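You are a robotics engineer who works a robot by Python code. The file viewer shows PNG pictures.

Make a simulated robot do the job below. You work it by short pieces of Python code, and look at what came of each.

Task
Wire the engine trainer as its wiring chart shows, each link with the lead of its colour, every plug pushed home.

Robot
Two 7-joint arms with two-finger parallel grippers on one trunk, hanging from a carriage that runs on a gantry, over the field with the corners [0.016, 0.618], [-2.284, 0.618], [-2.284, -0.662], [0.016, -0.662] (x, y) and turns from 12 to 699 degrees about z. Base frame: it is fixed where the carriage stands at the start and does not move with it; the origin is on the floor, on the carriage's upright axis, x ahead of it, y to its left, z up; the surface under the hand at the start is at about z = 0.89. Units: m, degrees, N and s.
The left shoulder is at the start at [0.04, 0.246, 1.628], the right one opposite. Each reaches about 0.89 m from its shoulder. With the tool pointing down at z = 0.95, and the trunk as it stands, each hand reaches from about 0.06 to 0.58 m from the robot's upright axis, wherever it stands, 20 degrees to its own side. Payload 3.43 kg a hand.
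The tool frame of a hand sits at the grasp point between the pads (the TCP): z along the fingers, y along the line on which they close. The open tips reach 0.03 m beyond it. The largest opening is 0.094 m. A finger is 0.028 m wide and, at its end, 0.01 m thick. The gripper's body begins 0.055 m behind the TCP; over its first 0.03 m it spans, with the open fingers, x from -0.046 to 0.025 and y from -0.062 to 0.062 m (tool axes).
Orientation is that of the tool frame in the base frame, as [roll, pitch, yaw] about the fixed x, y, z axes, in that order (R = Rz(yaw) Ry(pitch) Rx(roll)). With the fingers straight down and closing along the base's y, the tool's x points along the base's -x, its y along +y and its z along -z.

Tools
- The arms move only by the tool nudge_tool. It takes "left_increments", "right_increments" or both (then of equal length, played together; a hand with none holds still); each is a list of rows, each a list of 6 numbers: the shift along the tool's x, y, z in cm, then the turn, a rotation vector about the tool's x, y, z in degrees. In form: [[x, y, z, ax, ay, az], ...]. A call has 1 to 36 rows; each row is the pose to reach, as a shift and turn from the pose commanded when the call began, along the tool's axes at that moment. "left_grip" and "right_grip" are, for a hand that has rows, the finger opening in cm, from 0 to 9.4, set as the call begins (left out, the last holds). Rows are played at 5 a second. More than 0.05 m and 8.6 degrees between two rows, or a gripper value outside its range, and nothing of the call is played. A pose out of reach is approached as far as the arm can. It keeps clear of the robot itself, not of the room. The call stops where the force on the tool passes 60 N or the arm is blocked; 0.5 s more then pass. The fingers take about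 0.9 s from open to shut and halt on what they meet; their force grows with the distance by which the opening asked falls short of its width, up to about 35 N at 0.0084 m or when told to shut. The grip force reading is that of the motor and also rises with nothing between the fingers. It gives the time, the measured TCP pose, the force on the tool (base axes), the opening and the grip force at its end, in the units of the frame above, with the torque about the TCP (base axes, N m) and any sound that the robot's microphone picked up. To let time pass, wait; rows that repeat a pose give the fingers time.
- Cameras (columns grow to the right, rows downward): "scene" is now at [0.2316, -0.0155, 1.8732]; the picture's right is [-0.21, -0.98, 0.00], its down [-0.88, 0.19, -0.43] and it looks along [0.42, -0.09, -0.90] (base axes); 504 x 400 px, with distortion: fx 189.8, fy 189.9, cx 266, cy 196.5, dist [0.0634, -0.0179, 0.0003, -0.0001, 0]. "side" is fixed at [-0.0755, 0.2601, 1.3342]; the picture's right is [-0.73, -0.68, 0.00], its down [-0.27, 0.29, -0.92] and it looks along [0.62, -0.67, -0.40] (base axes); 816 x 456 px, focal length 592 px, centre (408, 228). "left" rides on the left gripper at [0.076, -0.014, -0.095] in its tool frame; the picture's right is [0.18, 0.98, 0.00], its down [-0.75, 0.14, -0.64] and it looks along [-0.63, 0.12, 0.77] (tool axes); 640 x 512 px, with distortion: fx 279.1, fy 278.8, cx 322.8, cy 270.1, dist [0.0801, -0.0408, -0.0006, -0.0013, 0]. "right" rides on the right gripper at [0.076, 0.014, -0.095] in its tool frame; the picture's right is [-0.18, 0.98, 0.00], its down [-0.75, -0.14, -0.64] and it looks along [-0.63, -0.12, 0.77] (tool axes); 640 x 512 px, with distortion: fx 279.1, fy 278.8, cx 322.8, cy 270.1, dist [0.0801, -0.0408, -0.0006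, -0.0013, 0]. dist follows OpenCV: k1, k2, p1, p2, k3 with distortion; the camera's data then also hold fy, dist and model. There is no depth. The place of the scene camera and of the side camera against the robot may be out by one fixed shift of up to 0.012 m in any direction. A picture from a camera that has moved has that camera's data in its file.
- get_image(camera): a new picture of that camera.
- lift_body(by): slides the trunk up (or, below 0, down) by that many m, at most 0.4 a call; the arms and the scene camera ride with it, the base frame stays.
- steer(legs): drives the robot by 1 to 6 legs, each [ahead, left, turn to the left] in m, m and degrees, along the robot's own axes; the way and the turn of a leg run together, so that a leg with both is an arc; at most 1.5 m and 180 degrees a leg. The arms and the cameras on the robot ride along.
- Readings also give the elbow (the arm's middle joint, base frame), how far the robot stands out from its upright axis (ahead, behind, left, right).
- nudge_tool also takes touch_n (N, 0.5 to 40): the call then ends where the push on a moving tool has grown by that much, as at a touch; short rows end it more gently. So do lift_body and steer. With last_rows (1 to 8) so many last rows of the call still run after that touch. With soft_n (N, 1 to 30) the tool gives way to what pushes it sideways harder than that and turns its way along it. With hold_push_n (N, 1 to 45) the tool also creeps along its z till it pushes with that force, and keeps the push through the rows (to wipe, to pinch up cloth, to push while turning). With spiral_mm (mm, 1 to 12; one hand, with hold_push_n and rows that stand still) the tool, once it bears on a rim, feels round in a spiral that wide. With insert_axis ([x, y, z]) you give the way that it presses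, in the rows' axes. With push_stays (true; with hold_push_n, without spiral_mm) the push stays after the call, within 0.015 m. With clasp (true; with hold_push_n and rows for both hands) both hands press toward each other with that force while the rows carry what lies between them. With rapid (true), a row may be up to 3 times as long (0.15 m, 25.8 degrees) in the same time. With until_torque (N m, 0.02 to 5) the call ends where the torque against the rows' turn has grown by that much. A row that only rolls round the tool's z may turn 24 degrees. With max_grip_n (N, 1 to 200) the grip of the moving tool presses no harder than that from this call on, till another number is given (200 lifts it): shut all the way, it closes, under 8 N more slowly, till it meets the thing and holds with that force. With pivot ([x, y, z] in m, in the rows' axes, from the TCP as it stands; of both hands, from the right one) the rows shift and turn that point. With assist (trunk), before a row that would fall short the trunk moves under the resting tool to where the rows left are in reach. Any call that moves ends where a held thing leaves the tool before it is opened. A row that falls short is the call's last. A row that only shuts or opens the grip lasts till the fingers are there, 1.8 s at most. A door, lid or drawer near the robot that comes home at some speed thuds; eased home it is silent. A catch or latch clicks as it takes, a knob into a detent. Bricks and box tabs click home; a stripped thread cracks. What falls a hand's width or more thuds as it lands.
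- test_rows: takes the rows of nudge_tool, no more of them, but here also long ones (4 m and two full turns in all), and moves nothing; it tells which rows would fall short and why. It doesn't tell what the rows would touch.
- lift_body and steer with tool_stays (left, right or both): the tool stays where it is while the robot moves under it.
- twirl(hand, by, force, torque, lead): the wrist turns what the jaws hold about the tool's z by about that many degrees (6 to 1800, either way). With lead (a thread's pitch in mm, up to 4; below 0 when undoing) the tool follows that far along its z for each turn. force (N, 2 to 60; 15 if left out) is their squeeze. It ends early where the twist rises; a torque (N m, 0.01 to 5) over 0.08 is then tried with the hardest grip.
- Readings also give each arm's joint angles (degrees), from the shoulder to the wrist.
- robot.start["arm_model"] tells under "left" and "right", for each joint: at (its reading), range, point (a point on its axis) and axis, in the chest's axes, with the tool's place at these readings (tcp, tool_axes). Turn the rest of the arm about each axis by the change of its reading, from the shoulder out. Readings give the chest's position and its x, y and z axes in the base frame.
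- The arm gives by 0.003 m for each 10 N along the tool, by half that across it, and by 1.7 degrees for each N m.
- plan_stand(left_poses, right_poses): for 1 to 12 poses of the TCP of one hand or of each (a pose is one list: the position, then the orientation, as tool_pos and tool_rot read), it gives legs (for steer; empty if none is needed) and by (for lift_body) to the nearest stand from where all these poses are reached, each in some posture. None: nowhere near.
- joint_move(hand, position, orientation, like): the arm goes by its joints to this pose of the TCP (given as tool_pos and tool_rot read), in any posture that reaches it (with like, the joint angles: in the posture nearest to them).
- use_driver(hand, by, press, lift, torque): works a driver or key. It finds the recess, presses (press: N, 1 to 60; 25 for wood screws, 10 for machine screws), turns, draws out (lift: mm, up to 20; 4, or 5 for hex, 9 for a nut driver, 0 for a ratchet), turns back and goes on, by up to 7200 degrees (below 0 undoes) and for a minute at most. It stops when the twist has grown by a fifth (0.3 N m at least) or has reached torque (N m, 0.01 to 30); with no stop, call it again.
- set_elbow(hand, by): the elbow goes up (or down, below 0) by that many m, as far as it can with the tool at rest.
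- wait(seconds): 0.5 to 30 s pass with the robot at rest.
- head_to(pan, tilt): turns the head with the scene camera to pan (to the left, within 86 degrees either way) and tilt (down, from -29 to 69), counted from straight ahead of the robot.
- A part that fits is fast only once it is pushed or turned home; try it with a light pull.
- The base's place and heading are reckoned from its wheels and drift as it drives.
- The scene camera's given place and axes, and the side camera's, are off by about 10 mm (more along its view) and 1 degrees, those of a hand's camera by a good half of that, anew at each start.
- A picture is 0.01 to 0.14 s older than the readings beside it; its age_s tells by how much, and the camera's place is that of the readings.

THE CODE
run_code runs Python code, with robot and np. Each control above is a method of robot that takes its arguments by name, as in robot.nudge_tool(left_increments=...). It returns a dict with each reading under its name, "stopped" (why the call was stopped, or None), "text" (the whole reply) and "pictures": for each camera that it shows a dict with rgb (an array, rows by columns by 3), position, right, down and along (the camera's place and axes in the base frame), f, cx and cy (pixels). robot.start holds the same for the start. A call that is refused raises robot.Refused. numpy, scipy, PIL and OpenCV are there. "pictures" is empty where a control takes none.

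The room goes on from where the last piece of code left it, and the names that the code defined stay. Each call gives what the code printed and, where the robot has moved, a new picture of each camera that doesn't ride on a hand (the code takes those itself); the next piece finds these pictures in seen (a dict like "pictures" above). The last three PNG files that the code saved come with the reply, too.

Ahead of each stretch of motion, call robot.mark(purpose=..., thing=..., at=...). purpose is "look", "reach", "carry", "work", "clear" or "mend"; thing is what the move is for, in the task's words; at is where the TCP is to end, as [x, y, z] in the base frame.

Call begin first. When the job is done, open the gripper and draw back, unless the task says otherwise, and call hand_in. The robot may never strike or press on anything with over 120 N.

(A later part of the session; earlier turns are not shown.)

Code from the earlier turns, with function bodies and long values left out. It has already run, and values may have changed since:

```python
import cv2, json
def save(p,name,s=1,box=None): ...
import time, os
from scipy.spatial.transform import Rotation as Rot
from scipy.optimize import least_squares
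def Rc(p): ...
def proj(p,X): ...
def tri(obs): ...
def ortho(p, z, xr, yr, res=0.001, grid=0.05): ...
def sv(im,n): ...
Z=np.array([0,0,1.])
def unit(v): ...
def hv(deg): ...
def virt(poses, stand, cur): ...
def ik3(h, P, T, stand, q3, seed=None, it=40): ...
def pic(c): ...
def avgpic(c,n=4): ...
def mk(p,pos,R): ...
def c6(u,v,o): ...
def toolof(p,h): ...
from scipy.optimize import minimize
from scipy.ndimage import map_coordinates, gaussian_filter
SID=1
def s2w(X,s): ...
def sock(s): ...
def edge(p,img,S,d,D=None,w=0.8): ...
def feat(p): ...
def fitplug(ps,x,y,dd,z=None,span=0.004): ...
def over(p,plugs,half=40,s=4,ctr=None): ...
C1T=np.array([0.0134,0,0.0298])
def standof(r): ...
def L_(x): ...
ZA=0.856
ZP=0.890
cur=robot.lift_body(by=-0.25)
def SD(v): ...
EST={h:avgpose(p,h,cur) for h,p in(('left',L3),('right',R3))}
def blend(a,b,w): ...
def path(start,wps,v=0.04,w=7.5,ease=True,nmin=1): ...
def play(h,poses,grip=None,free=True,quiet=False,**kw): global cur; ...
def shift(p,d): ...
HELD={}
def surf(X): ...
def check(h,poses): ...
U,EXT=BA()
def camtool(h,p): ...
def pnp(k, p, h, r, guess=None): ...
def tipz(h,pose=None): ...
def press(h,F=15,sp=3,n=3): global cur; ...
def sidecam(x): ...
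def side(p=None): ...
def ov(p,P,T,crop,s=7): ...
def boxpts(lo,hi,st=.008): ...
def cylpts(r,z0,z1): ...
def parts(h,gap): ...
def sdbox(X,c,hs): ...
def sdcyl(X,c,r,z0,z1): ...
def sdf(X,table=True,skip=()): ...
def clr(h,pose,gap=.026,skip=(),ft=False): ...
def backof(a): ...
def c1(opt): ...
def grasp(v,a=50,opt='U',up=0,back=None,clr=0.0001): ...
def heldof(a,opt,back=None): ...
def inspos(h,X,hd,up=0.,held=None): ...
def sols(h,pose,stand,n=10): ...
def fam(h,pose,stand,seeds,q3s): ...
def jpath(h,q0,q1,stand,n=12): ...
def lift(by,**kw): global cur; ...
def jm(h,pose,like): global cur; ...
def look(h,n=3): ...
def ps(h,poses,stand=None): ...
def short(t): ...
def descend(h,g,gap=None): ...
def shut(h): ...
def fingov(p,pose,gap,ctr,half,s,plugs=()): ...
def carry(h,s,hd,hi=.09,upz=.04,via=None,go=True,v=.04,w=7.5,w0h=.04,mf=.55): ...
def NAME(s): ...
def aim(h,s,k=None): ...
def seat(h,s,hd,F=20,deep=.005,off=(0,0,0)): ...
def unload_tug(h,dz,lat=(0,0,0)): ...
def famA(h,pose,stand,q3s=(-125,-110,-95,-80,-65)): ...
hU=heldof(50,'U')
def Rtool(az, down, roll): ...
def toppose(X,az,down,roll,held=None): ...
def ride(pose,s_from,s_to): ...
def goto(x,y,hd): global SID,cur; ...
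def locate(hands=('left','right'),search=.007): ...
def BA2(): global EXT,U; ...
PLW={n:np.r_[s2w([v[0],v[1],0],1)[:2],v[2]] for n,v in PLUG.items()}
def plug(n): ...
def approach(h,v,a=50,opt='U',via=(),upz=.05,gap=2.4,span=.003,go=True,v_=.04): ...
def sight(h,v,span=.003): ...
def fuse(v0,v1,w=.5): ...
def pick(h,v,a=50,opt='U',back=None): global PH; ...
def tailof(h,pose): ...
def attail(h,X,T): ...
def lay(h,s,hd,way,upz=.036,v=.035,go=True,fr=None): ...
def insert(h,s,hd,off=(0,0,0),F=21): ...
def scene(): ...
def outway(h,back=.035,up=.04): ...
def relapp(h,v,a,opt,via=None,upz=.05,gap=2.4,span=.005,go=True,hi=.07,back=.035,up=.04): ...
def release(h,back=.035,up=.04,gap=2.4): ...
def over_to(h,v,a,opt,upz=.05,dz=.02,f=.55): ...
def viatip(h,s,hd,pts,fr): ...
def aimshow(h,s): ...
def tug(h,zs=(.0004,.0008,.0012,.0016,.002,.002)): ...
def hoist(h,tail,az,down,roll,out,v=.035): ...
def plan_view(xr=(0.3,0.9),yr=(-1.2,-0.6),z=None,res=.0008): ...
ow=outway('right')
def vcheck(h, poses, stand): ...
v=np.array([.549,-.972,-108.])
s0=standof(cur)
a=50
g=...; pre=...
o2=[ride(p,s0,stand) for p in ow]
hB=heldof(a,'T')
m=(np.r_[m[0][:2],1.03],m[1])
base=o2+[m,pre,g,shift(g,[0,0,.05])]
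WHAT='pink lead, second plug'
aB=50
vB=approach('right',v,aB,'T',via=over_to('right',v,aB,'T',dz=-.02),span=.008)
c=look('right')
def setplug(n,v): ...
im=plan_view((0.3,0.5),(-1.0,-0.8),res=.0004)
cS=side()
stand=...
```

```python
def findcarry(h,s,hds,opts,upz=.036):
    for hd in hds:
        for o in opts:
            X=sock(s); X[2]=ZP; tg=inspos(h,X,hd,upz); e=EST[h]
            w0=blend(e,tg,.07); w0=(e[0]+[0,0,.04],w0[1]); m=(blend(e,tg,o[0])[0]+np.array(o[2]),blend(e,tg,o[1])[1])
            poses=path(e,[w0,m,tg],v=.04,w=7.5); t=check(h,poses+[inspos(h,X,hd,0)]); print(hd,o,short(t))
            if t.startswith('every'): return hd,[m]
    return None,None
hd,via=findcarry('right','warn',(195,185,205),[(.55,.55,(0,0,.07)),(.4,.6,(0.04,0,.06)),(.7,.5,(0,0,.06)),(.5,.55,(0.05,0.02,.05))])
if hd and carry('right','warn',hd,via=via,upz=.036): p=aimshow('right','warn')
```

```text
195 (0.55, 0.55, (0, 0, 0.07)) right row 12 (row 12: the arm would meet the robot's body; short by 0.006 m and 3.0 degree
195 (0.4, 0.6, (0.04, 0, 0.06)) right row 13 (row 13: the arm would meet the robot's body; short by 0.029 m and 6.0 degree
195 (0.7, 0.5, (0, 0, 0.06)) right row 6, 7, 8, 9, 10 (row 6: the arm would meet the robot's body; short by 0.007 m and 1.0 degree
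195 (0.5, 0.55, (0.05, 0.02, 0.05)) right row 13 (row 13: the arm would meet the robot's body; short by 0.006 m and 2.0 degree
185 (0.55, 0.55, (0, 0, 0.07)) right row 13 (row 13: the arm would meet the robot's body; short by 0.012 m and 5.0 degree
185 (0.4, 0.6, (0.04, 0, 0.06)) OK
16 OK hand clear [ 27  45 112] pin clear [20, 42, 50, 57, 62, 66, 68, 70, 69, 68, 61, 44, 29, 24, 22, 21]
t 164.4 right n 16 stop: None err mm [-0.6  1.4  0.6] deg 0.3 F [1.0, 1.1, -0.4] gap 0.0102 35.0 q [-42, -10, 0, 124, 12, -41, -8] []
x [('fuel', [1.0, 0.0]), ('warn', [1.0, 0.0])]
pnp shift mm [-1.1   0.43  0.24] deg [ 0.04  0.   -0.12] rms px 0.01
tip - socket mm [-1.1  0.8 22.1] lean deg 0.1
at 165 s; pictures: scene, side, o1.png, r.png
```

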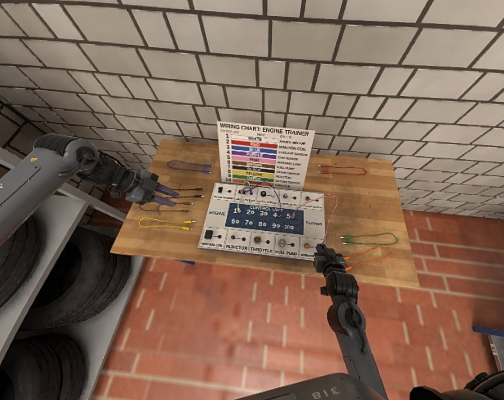

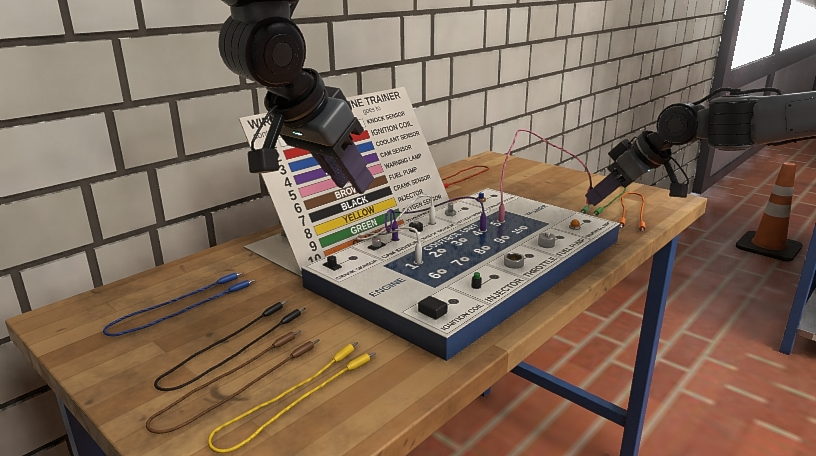

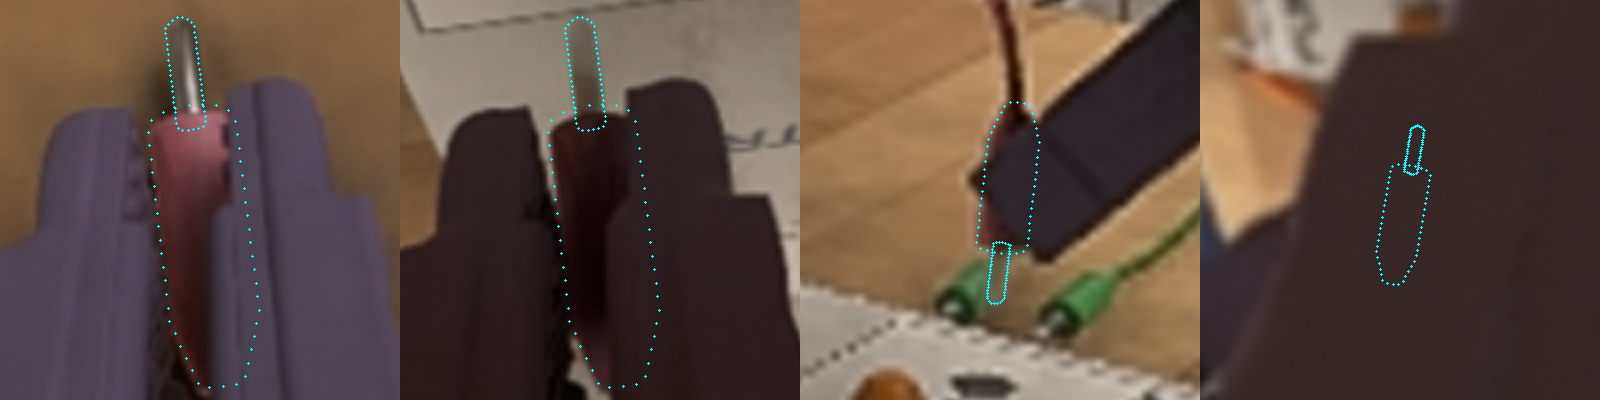

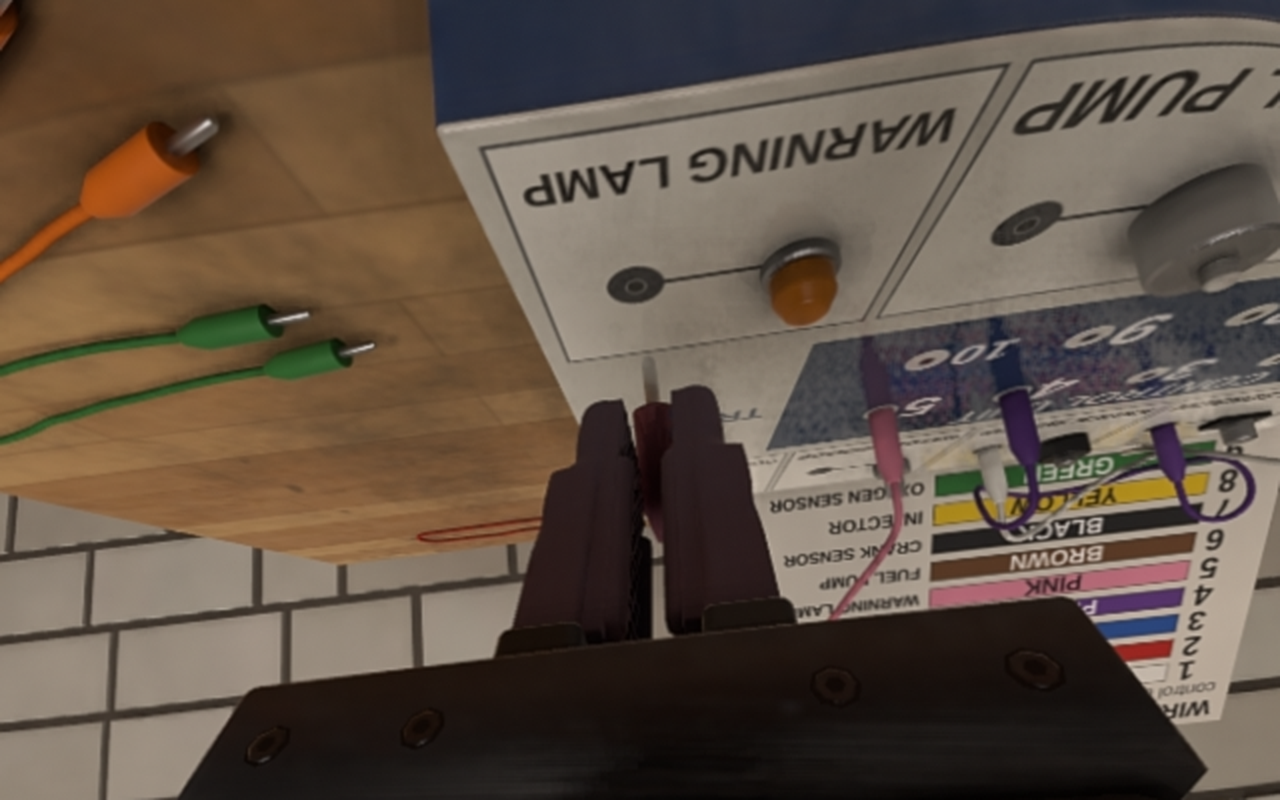

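```python
c=look('right',2); v1=fitplug(c,.382,-.885,112,span=.004); print(v1); setplug('orange1',v1); sv(over(c,[SD(v1)],60,4),'o1.png')
print(cur['right_elbow'])
ok=insert('right','warn',hd); print(ok)
```

```text
[  0.3822  -0.8865 109.6039]
[-0.0814, -0.8492, 1.1893]
t 165.9 right n 4 stop: None err mm [-1.  -0.6 -0.4] deg 0.4 F [0.6, 0.4, -0.9] gap 0.0102 35.3 q [-40, -9, 0, 120, 11, -38, -7] []
t 170.4 press: stopped in row 3 (right hand): it sank and bears again, or is held from two sides; the commanded pose is now the measured one F [0.9, -2.9, 1.0] tq [-0.05, -0.06, -0.04] gap 0.0102 shoulder mm -1.2 {'left_mean force': [0.17, 0.04, -0.03], 'right_mean force': [-0.9, -0.14, 7.04], 'the right tool went since the first touch': [-0.0008, -0.0001, -0.0073], 'heard': 'snap', 'stopped in row 3 (right hand)': 'it sank and bears again, or is held from two sides; the commanded pose is now the measured one'}
x []
seated: shoulder - socket mm [ 1.7  0.3 -1.2] in tool y 0.16
t 171.7 tug: stopped in row 4 ( F [0.3, -0.4, -1.1] shoulder mm -1.3 None None
True
at 172 s; pictures: scene, side, o1.png
```

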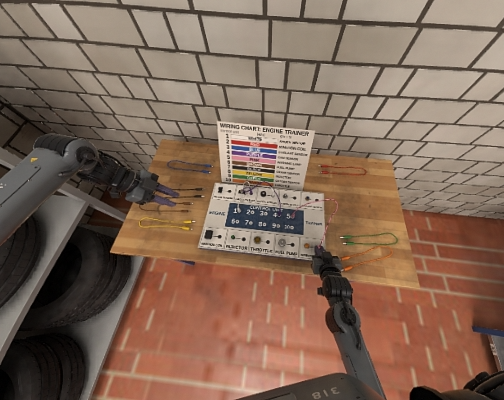

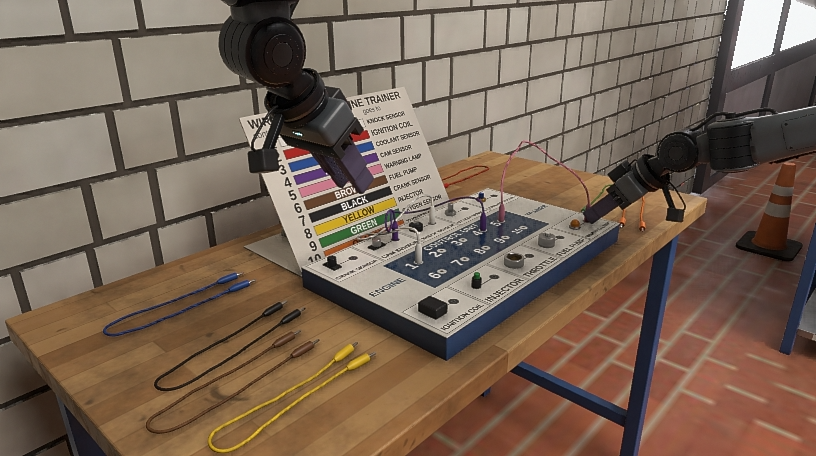

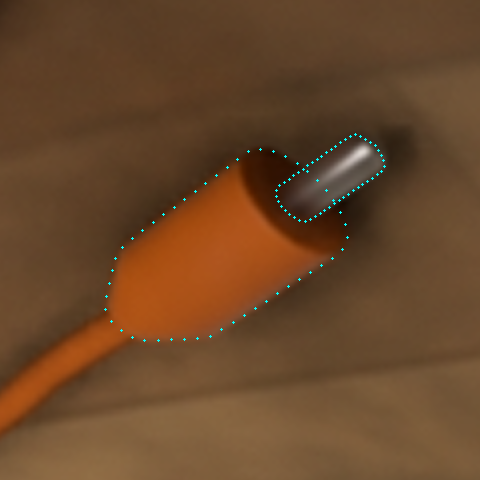

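```python
def heldair(a=47,ax=.008,back=.0225):
    ar=np.radians(a); d=np.array([-np.cos(ar),0,np.sin(ar)]); upv=np.array([-np.sin(ar),0,-np.cos(ar)])
    return C1T+ax*upv+back*d,d
hA=heldair()
def hangtop(B,az,down,roll,held=None,Lc=.42):
    # pose of the holding hand so that the free plug's shoulder hangs at about B
    T=Rtool(az,down,roll); S,d=held or hU; t=-T@d; th=np.array([t[0],t[1],0])
    tail=np.array(B)+[0,0,.036+.325-.055*t[2]]-.075*th
    return tail-T@(S-.036*d),T
Q3=(-125,-105,-85,-65,-45)
for stand in[(.012,-.63,1.44,0),(-.03,-.64,1.43,5),(.012,-.60,1.45,8)]:
    print(stand,'pick',int(famA('right',grasp(plug('green1')),stand,Q3)[0]),'oxy',int(famA('right',inspos('right',sock('oxy'),200,0,hU),stand,Q3)[0]),'9',[int(famA('left',inspos('left',sock('9'),hd,0,hA),stand,Q3)[0]) for hd in(140,160)])
    for B in[(.36,-.62,1.0),(.42,-.58,1.04),(.48,-.58,1.08)]:
        print('  ',B,'left',[int(famA('left',inspos('left',B,hd,0,hA),stand,Q3)[0]) for hd in(110,130,150)],'right',[(o,int(famA('right',hangtop(B,*o),stand,Q3)[0])) for o in((60,15,75),(85,10,75),(100,10,75),(85,0,50))])
```

```text
(0.012, -0.63, 1.44, 0) pick 22 oxy 45 9 [46, 45]
   (0.36, -0.62, 1.0) left [21, 15, 15] right [((60, 15, 75), -4), ((85, 10, 75), -2), ((100, 10, 75), 2), ((85, 0, 50), 0)]
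   (0.42, -0.58, 1.04) left [24, 16, 13] right [((60, 15, 75), 9), ((85, 10, 75), 11), ((100, 10, 75), 16), ((85, 0, 50), 12)]
   (0.48, -0.58, 1.08) left [30, 23, 19] right [((60, 15, 75), 20), ((85, 10, 75), 22), ((100, 10, 75), 28), ((85, 0, 50), 23)]
(-0.03, -0.64, 1.43, 5) pick 22 oxy 47 9 [53, 49]
   (0.36, -0.62, 1.0) left [28, 22, 19] right [((60, 15, 75), 0), ((85, 10, 75), 1), ((100, 10, 75), 6), ((85, 0, 50), 2)]
   (0.42, -0.58, 1.04) left [32, 26, 22] right [((60, 15, 75), 13), ((85, 10, 75), 15), ((100, 10, 75), 20), ((85, 0, 50), 16)]
   (0.48, -0.58, 1.08) left [40, 32, 28] right [((60, 15, 75), 24), ((85, 10, 75), 27), ((100, 10, 75), 33), ((85, 0, 50), 28)]
(0.012, -0.6, 1.45, 8) pick 38 oxy 59 9 [46, 42]
   (0.36, -0.62, 1.0) left [29, 23, 22] right [((60, 15, 75), -13), ((85, 10, 75), -10), ((100, 10, 75), -4), ((85, 0, 50), -8)]
   (0.42, -0.58, 1.04) left [31, 25, 21] right [((60, 15, 75), 0), ((85, 10, 75), 1), ((100, 10, 75), 7), ((85, 0, 50), 3)]
   (0.48, -0.58, 1.08) left [38, 31, 28] right [((60, 15, 75), 9), ((85, 10, 75), 12), ((100, 10, 75), 18), ((85, 0, 50), 13)]
at 172 s; pictures: none, as the robot has not moved
```

```python
stand=(.012,-.64,1.462,6)
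print('pick',famA('right',grasp(plug('green1')),stand,Q3)[:2],famA('right',grasp(plug('green1'),50,'U',.05),stand,Q3)[:2],'oxy',int(famA('right',inspos('right',sock('oxy'),200,0,hU),stand,Q3)[0]))
release('right',back=.03,up=.05)
WHAT='green lead, first plug'
robot.mark(purpose='reach',thing=WHAT,at=L_(grasp(plug('green1'))[0]))
goto(.012,-.64,6); locate(); BA2()
v=plug('green1'); pre=grasp(v,50,'U',.05)
via=[shift(blend(EST['right'],pre,.5),[0,0,.03])]
approach('right',v,via=via,go=False)
stand=standof(cur); qt,mg,_=ik3('right',*pre,stand,-85,[50,50,0,50,-30,50,20]); print(np.round(qt),mg)
for p in jpath('right',cur['right_joint angles'],qt,stand,8): print('   ',p[0],clr('right',p,ft=True))
```

```text
pick (np.float64(39.803793957220414), array([  51.6769,   41.3988, -105.    ,   41.8038,  -36.3166,   57.7126,    6.2359])) (np.float64(42.0), array([  57.487 ,   50.891 , -105.    ,   58.2099,  -37.0291,   51.7927,   10.4268])) oxy 50
t 173.8 right n 7 stop: None err mm [-0.3  0.2 -1. ] deg 0.4 F [-0.2, 0.2, -0.2] gap 0.024 0.0 q [-51, -8, -5, 134, 17, -38, -10] []
t 175.2 steer [ -0.004  -0.018 -11.205] None [ 0.011  -0.6406  1.4617  6.0504]
l3_1752 [('3', [-0.3, -1.4]), ('6', [0.0, -1.2]), ('7', [-0.1, -1.2]), ('8', [-0.4, -1.3]), ('9', [-0.6, -1.6]), ('inj', [-0.1, -1.1]), ('thr', [-0.5, -1.2])]
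r3_1752 []
stand 3 [0.7  0.92 0.06] pan [ 0.5377 -0.5418  0.8895 -0.001 ] ext [-0.2  2.8  1.5] [-2.6 -1.8 -2.4]
15 OK way [50 96 68] grasp [90, 46, 18]
[ 49.  48. -85.  51. -58.  46.  -6.] 26.007098061917986
    [ 0.313  -0.8635  1.0095] [97, 170, 195]
    [ 0.3918 -0.7186  1.0214] [75, 111, 126]
    [ 0.4052 -0.5947  1.0305] [97, 111, 87]
    [ 0.3799 -0.5299  1.0057] [76, 87, 41]
    [ 0.3607 -0.5449  0.9496] [26, 36, -10]
    [ 0.3773 -0.6357  0.8958] [-15, -3, -20]
    [ 0.427  -0.7779  0.8833] [-20, 13, 4]
    [ 0.4834 -0.9389  0.9295] [50, 96, 68]
at 175 s; pictures: scene, side
```

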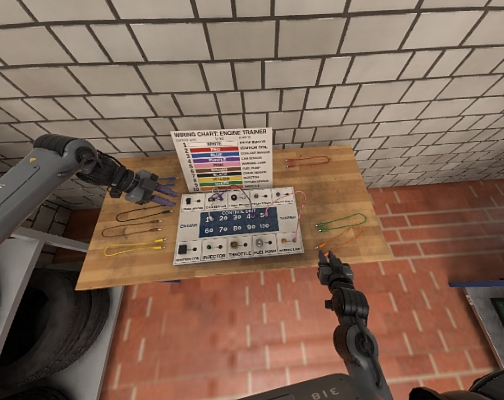

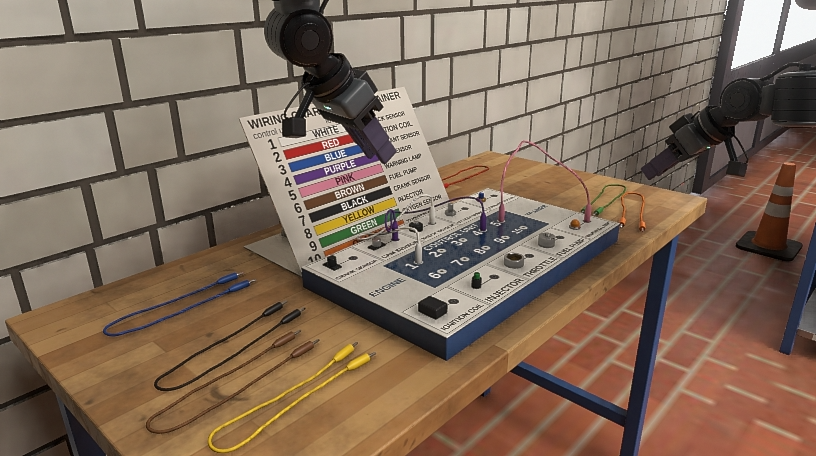

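```python
vA=approach('right',v,via=via)
```

```text
15 OK way [50 96 68] grasp [90, 46, 18]
t 178.6 right n 15 stop: None err mm [-0.3 -0.3 -0.5] deg 0.2 F [0.9, 0.0, -0.1] gap 0.024 0.1 q [43, 39, -57, 31, -83, 28, -30] []
plug [  0.4788  -0.9057 101.1921] shift [ 1.7 -0.9  0.7]
at 179 s; pictures: scene, side, o1.png
```

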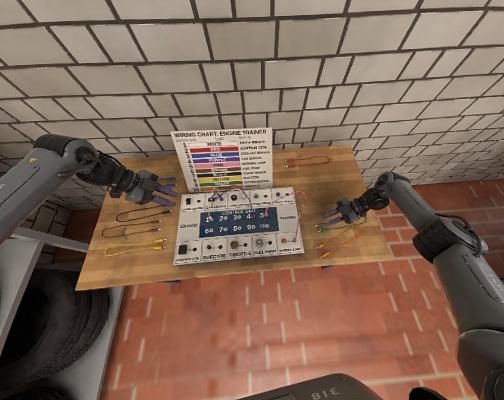

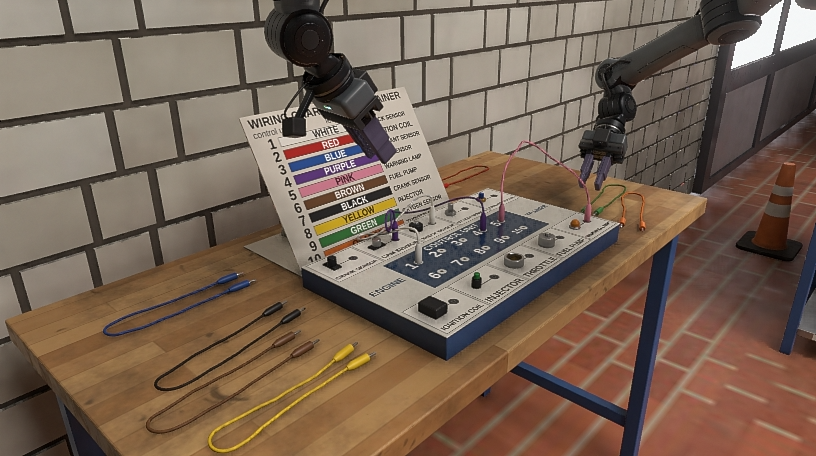

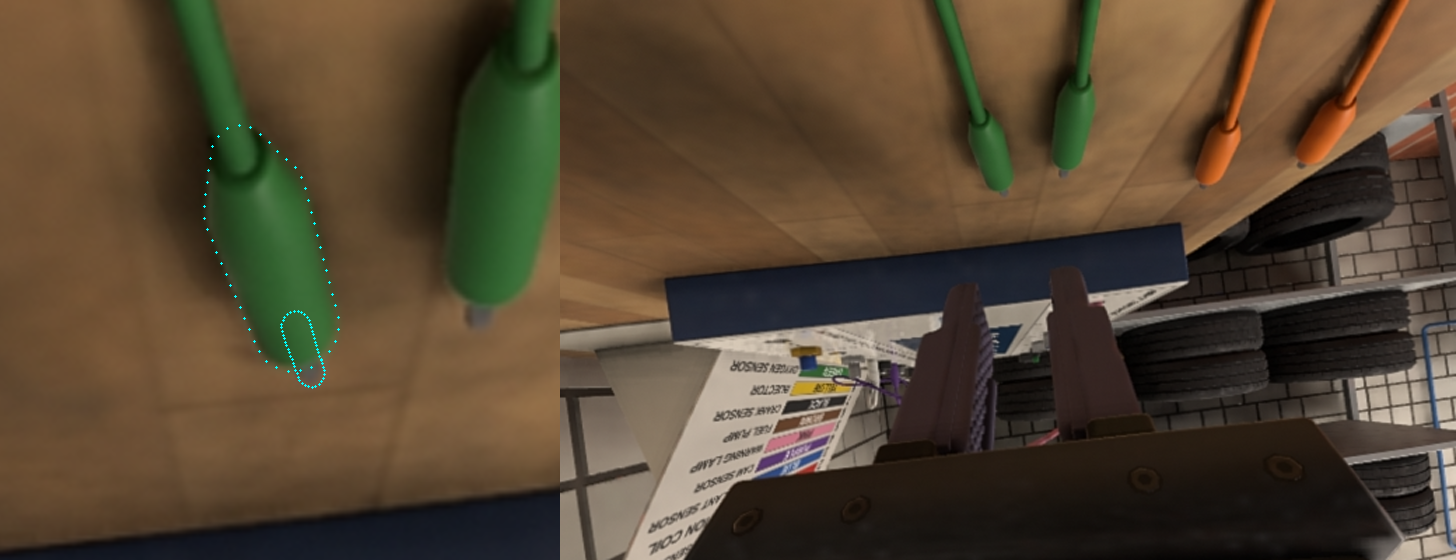

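```python
def pathe(start,wps,v=.04,w=7.5,tail=(.9,.75,.58,.4,.24,.1),head=(.4,.8)):
    fine=path(start,wps,v=v/10,w=w/10,ease=False); n=len(fine)/10
    k=int(np.ceil(n-sum(tail)-sum(head))); stp=np.r_[head,np.ones(max(k,0)),tail]; u=np.cumsum(stp)/stp.sum()*len(fine)
    fine=[start]+fine; o=[]
    for x in u:
        i=min(int(x),len(fine)-2); o.append(blend(fine[i],fine[i+1],x-i))
    return o
def pick(h,v,a=50,opt='U',back=None,gap=None):
    g=grasp(v,a,opt,0,back); dz=descend(h,g,gap); shut(h); HELD[h]=heldof(a,opt,back)
    global PH
    PH=avgpic(h,2); PHS[h]=PH; ok=.0088<cur[h+'_finger_gap']<.011; print('dz',round(dz,1),'held',ok); return ok
PHS={}
def hang(h,tails,B,ori,fr,go=True):
    e=EST[h]; top=hangtop(B,*ori,HELD[h])
    w0=(e[0]+[0,0,.05],blend(e,top,.04)[1])
    poses=pathe(e,[w0]+[attail(h,t,blend(e,top,f)[1]) for t,f in zip(tails,fr)]+[top],v=.043)
    t=check(h,poses); cl=np.min([clr(h,p,.01) for p in poses],0); print(len(poses),short(t),cl,'tail at',tailof(h,top))
    if go and t.startswith('every') and cl.min()>3:
        robot.mark(purpose='carry',thing=WHAT.split(',')[0]+', lifted to hang its other plug before the free hand',at=L_(top[0])); play(h,poses); return True
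vA=fuse(v,vA); Bh=np.array([.48,-.56,1.09])
if pick('right',vA,gap=2.05):
    if hang('right',[(.51,-.955,1.15),(.50,-.90,1.40),(.46,-.72,1.47)],Bh,(100,10,75),[.45,.85,1.]):
        ps_=[pic('side') for i in range(2)]; cS=side(); cL=look('left')
        save(cS,'s.png',4,(400,0,640,200)); save(cL,'l.png',2,(0,0,640,400))
```

```text
t 181.2 right n 7 stop: None err mm [-1.2  1.1  1.3] deg 0.4 F [0.1, 0.1, 0.7] gap 0.02 0.0 q [50, 31, -98, 20, -60, 62, -17] []
t 182.0 right n 1 stop: None err mm [ 0.5  0.3 -0.4] deg 0.2 F [0.0, -0.6, 0.7] gap 0.01 35.3 q [50, 31, -97, 21, -60, 61, -17] []
dz 0.7 held True
27 OK [91 62 34] tail at [ 0.4239 -0.5102  1.4527]
t 188.2 right n 27 stop: None err mm [2.5 0.7 0. ] deg 0.2 F [-0.6, -0.2, -0.9] gap 0.01 34.6 q [66, 34, -48, 118, -45, 14, 7] []
at 189 s; pictures: scene, side, s.png, l.png
```

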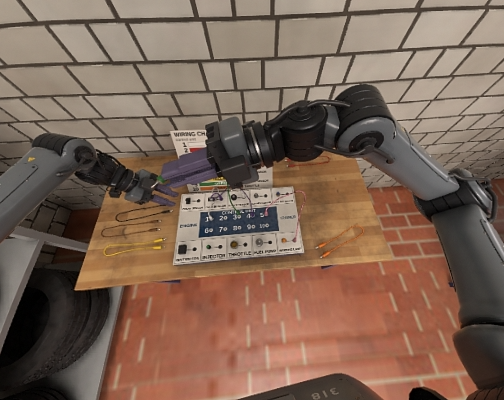

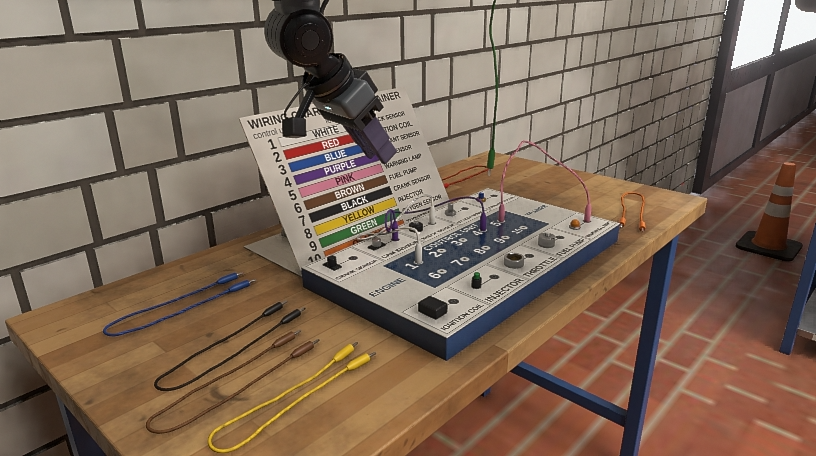

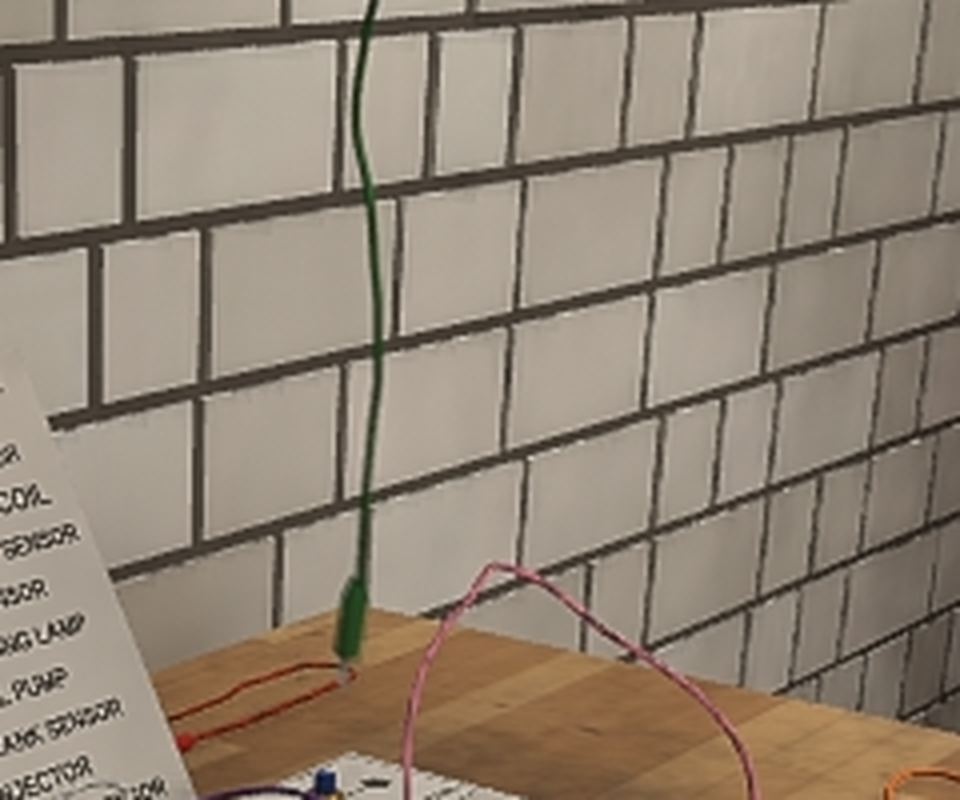

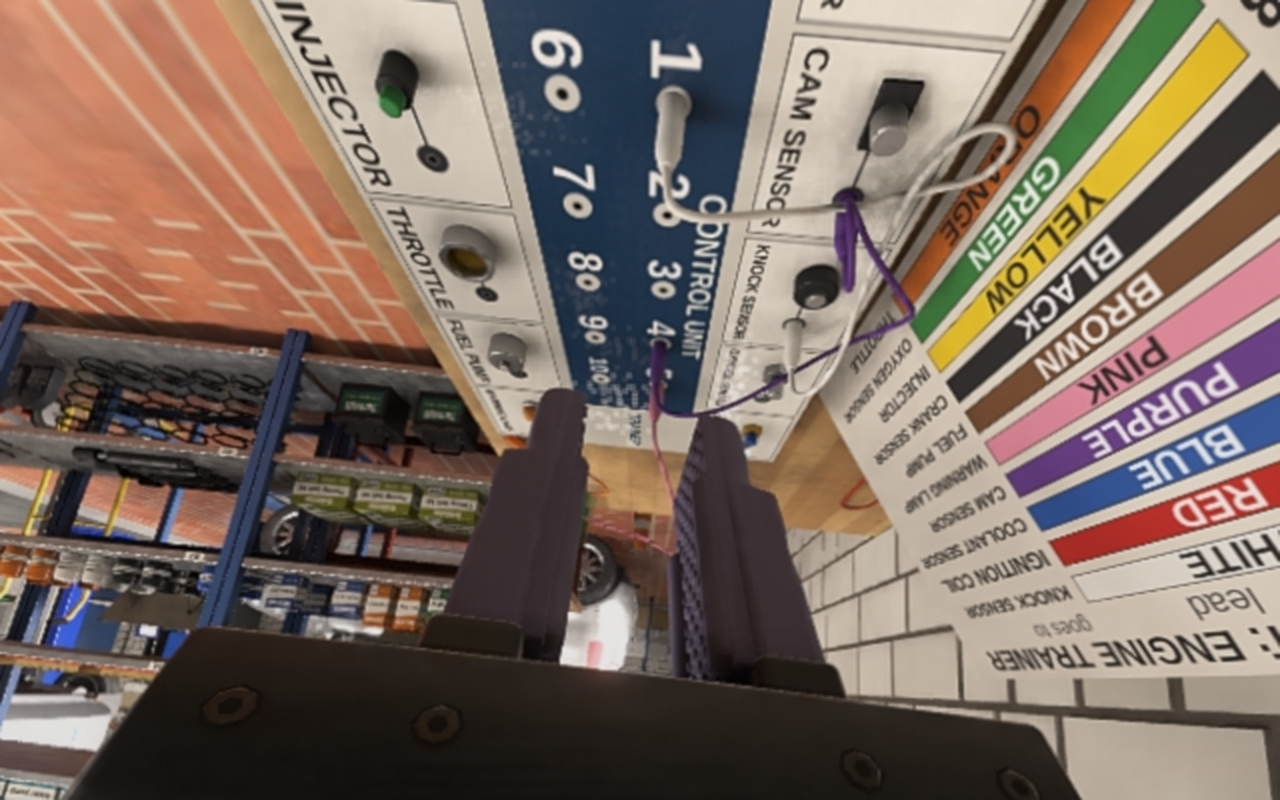

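```python
tiles=[]
for i in range(6):
    p=pic('side'); tiles.append(cv2.resize(p['rgb'][120:185,465:515],None,fx=5,fy=5,interpolation=cv2.INTER_CUBIC)); time.sleep(.15)
sv(np.hstack(tiles),'o1.png')
print(tri([(cS,np.array([487,163.7])),(cL,np.array([293.,252]))]))
Cs=scene(); save(Cs,'c.png',6,(180,170,300,270))
save(look('left'),'l.png',8,(260,215,340,300))
```

```text
(array([ 0.5018, -0.5609,  1.0407]), [array([ 0.2, -1.2]), array([ 0.1, -1.6])])
at 192 s; pictures: o1.png, c.png, l.png
```

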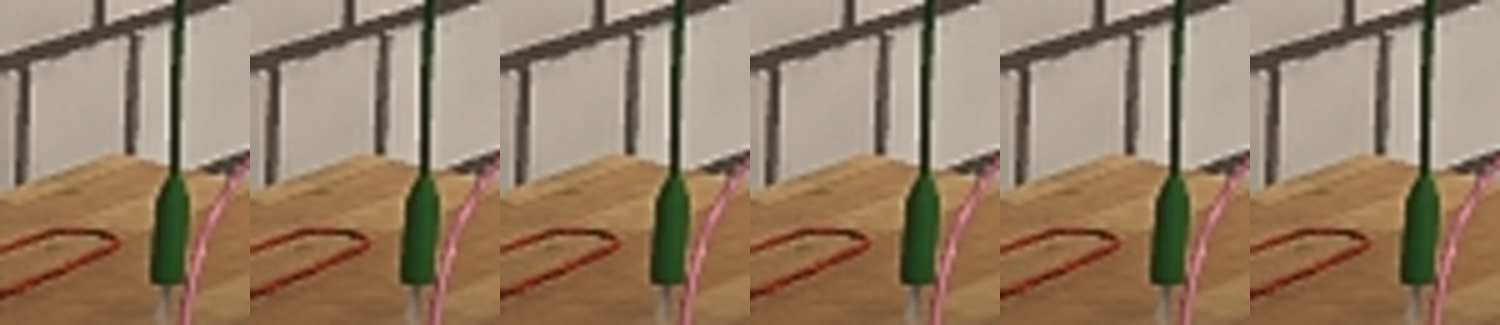

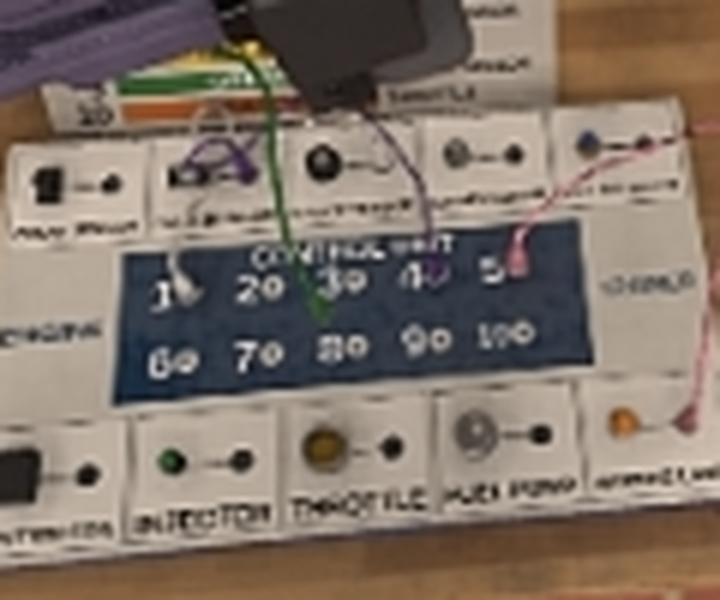

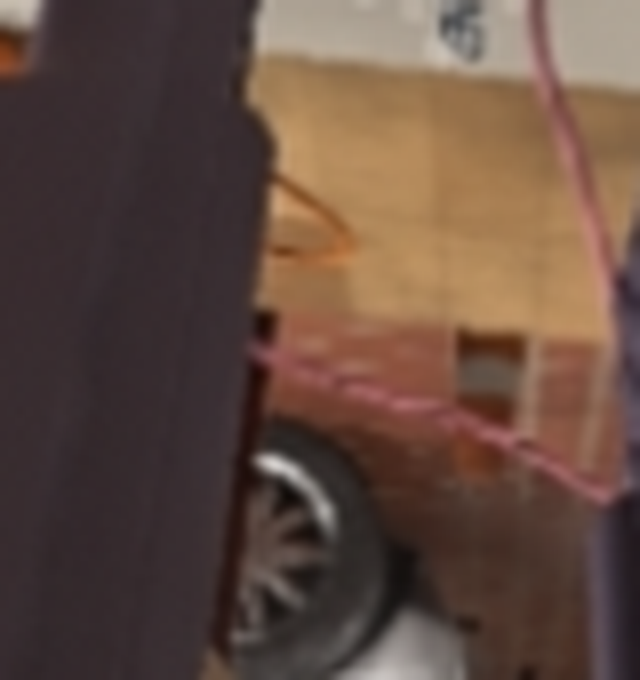

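```python
def scenecal(p=None):
    p=p or scene(); X=[];uv=[]
    return p
def scfit(p,obs):
    X=np.array([sock(s) for s in obs]); uv=np.array(list(obs.values()))
    f=lambda x:mk(p,p['position']+Rc(p)@x[:3],Rc(p)@Rot.from_rotvec(x[3:]).as_matrix())
    s=least_squares(lambda x:np.r_[(proj(f(x),X)-uv).ravel()/.3,x[:3]/.01,x[3:]/.02],np.zeros(6),x_scale=1e-3); print(s.x,np.round(s.fun[:-6]*.3,1)); return s.x
k6=lambda u,v:c6(u,v,(180,170))
SCX=scfit(Cs,{'crank':k6(112,184),'oxy':k6(514,154),'2':k6(271,285),'6':k6(187,358),'8':k6(356,345),'10':k6(522,333),'ign':k6(89,474),'inj':k6(242,460),'thr':k6(393,447),'fuel':k6(541,433)})
def scene():
    p=avgpic('scene',3); return mk(p,p['position']+Rc(p)@SCX[:3],Rc(p)@Rot.from_rotvec(SCX[3:]).as_matrix())
Cs=scene(); cS0=side()
B0,e_=tri([(cS0,np.array([498,176.])),(Cs,k6(322,318))]); print(B0,e_)
def fit3(ps,S,d=-Z,span=.003,wts=None,prior=0.0005):
    ims=[gaussian_filter(feat(p),(.5,.5,0)) for p in ps]; wts=wts or [1]*len(ps); a=unit(np.cross(d,[1,0,0])); b=np.cross(d,a)
    def un(x): return S+x[:3]/1000,unit(d+np.radians(x[3])*a+np.radians(x[4])*b)
    f=lambda x,w=.8:-sum(k*edge(p,im,*un(x),w=w) for p,im,k in zip(ps,ims,wts))+prior*(x[3]**2+x[4]**2)/25
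    g=[np.array([i,j,k,0,0.]) for i in np.linspace(-1,1,5)*span*1000 for j in np.linspace(-1,1,5)*span*1000 for k in np.linspace(-1,1,5)*span*1000]
    g.sort(key=lambda x:f(x,1.5)); bs=None
    for x in g[:3]:
        for w in(1.5,.8):
            s=minimize(f,x,args=(w,),method='Nelder-Mead',options=dict(initial_simplex=x+np.vstack([np.zeros(5),np.diag([1,1,1,2,2.])]),xatol=.05,fatol=1e-5)); x=s.x
        if bs is None or s.fun<bs.fun: bs=s
    return un(bs.x)
def airgrip(h,S,d,hd,held=None,backoff=0.):
    P,T=inspos(h,S,hd,0,held or hA); ax=np.cross(-Z,d); R=Rot.from_rotvec(ax/max(np.linalg.norm(ax),1e-9)*np.arcsin(min(1,np.linalg.norm(ax)))).as_matrix()
    return S+R@(P-S)+backoff*hv(hd),R@T
HD2=135; WHAT='green lead, second plug'
pre=airgrip('left',B0,-Z,HD2,backoff=.07); e=EST['left']
m=blend(e,pre,.5); m=(m[0]+[-.02,.0,.02],m[1])
poses=pathe(e,[m,pre],v=.035,tail=(.7,.35)); t=check('left',poses+[airgrip('left',B0,-Z,HD2)]); print(len(poses),short(t),np.min([clr('left',p,.05) for p in poses],0), min(np.hypot(*(P+T@C1T-B0)[:2]) for P,T in poses))
if t.startswith('every'):
    robot.mark(purpose='reach',thing=WHAT,at=L_(airgrip('left',B0,-Z,HD2)[0])); play('left',poses,grip=4.0)
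    c=look('left'); sv(np.hstack([over(c,[(B0,-Z)],90,3),over(cS0,[(B0,-Z)],27,10)]),'o1.png'); save(c,'l.png',1.5,(0,0,640,400))
```

```text
[ 0.0043  0.0007 -0.0126 -0.005  -0.0012 -0.0222] [-0.1 -0.1  0.  -0.   0.3  0.1 -0.1  0.3  0.1  0.1  0.1 -0.2 -0.1  0.   0.  -0.  -0.1 -0.1 -0.1  0.1]
[ 0.4622 -0.5373  1.0302] [array([0.2, 0.1]), array([-0. , -0.1])]
21 OK [115 161 249] 0.06200000000000001
t 196.9 left n 21 stop: None err mm [-1.4 -0.2 -0.2] deg 0.3 F [0.1, 0.1, 0.3] gap 0.0398 0.1 q [68, 60, -110, 125, -13, -27, -107] []
at 197 s; pictures: scene, side, o1.png, l.png
```

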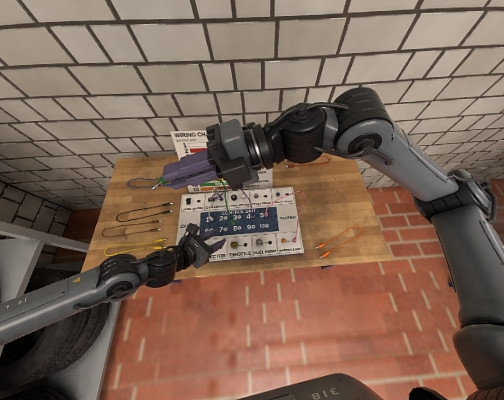

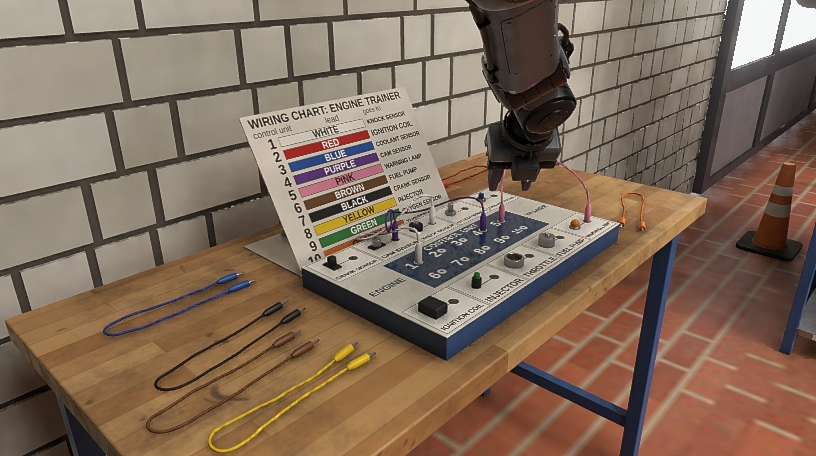

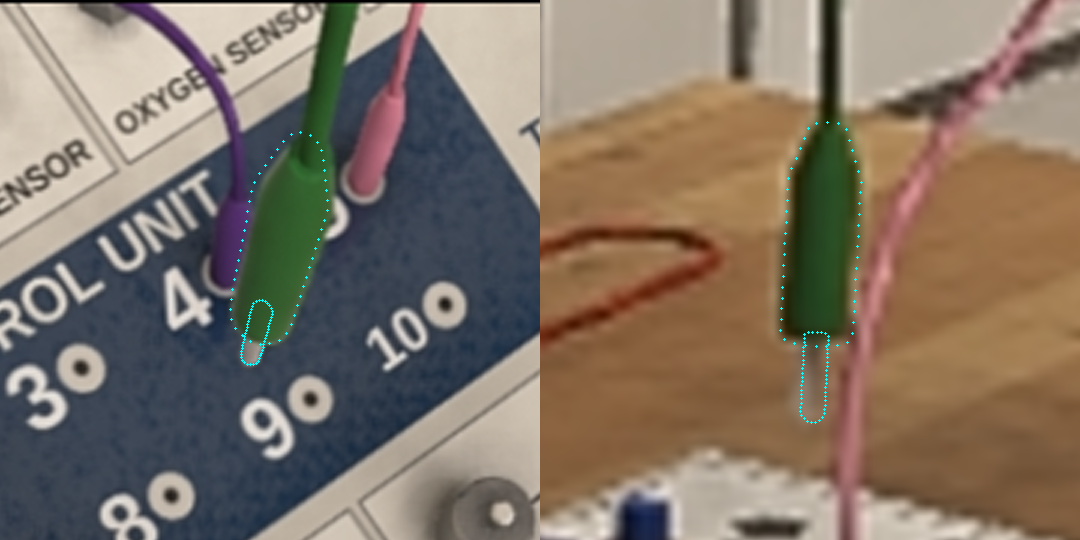

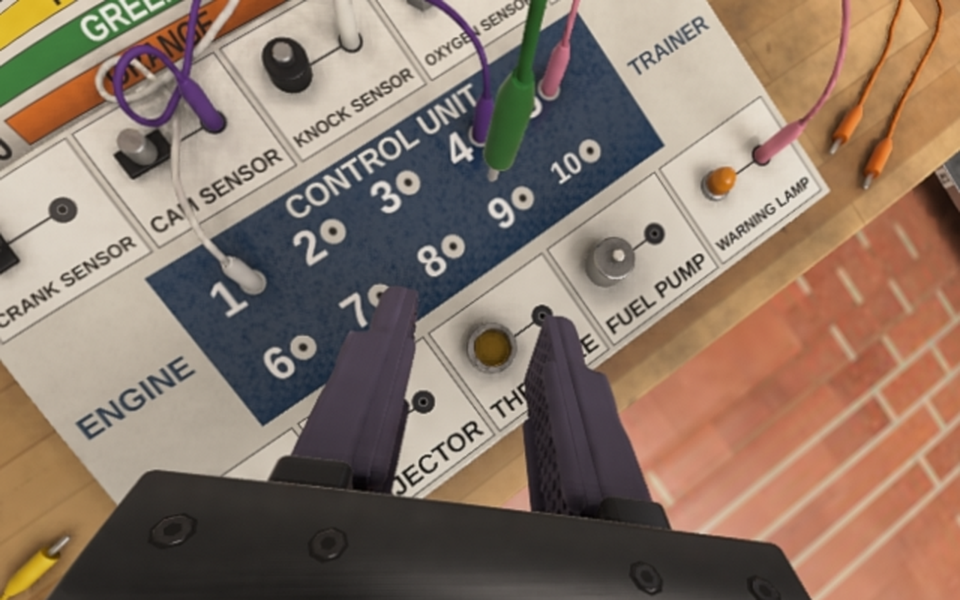

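```python
def lookp(h):
    p=avgpic(h,3); P,T=pnp('x',p,h,cur,guess=blend(EST[h],toolof(p,h),.35)); EST[h]=(P,T); return mk(p,P+T@EXT[h][0],T@EXT[h][1])
c=lookp('left')
B1,d1=fit3([c,cS0],B0,span=.002); print(B1,d1,(B1-B0)*1000)
g=airgrip('left',B1,d1,HD2)
im1=np.hstack([over(c,[(B1,d1)],60,4),over(cS0,[(B1,d1)],24,10)])
poses=pathe(EST['left'],[g],v=.02,tail=(.6,.3),head=(.5,)); t=check('left',poses); print(len(poses),short(t))
if t.startswith('every') and np.linalg.norm(B1-B0)<.006:
    play('left',poses,grip=2.6)
    c2=lookp('left'); sv(np.hstack([im1,over(c2,[(B1,d1)],60,4)]),'o1.png'); save(c2,'l.png',1.5,(0,0,640,400))
```

```text
x [('2', [0.3, -0.0]), ('3', [0.2, -0.0]), ('6', [0.3, 0.1]), ('8', [0.3, 0.0]), ('9', [0.2, -0.1]), ('10', [0.2, -0.1]), ('crank', [0.4, -0.1]), ('fuel', [0.1, 0.1])]
pnp shift mm [-0.75 -0.18 -0.21] deg [0.07 0.   0.11] rms px 0.04
[ 0.462  -0.5373  1.0301] [ 0.0075  0.0511 -0.9987] [-0.2603  0.0389 -0.1123]
6 OK
t 198.4 left n 6 stop: None err mm [ 0.9 -0.3  0.7] deg 0.5 F [0.6, -0.3, 1.0] gap 0.0259 0.0 q [72, 47, -108, 117, -20, -30, -98] []
x [('2', [0.8, 1.0]), ('3', [1.0, 1.1]), ('6', [0.8, 0.8]), ('9', [1.2, 1.1]), ('10', [1.3, 1.2]), ('crank', [0.4, 0.9]), ('oxy', [1.0, 1.7]), ('fuel', [1.5, 1.2])]
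pnp shift mm [-0.81 -1.04  0.62] deg [-0.17  0.02 -0.11] rms px 0.04
at 198 s; pictures: scene, side, o1.png, l.png
```

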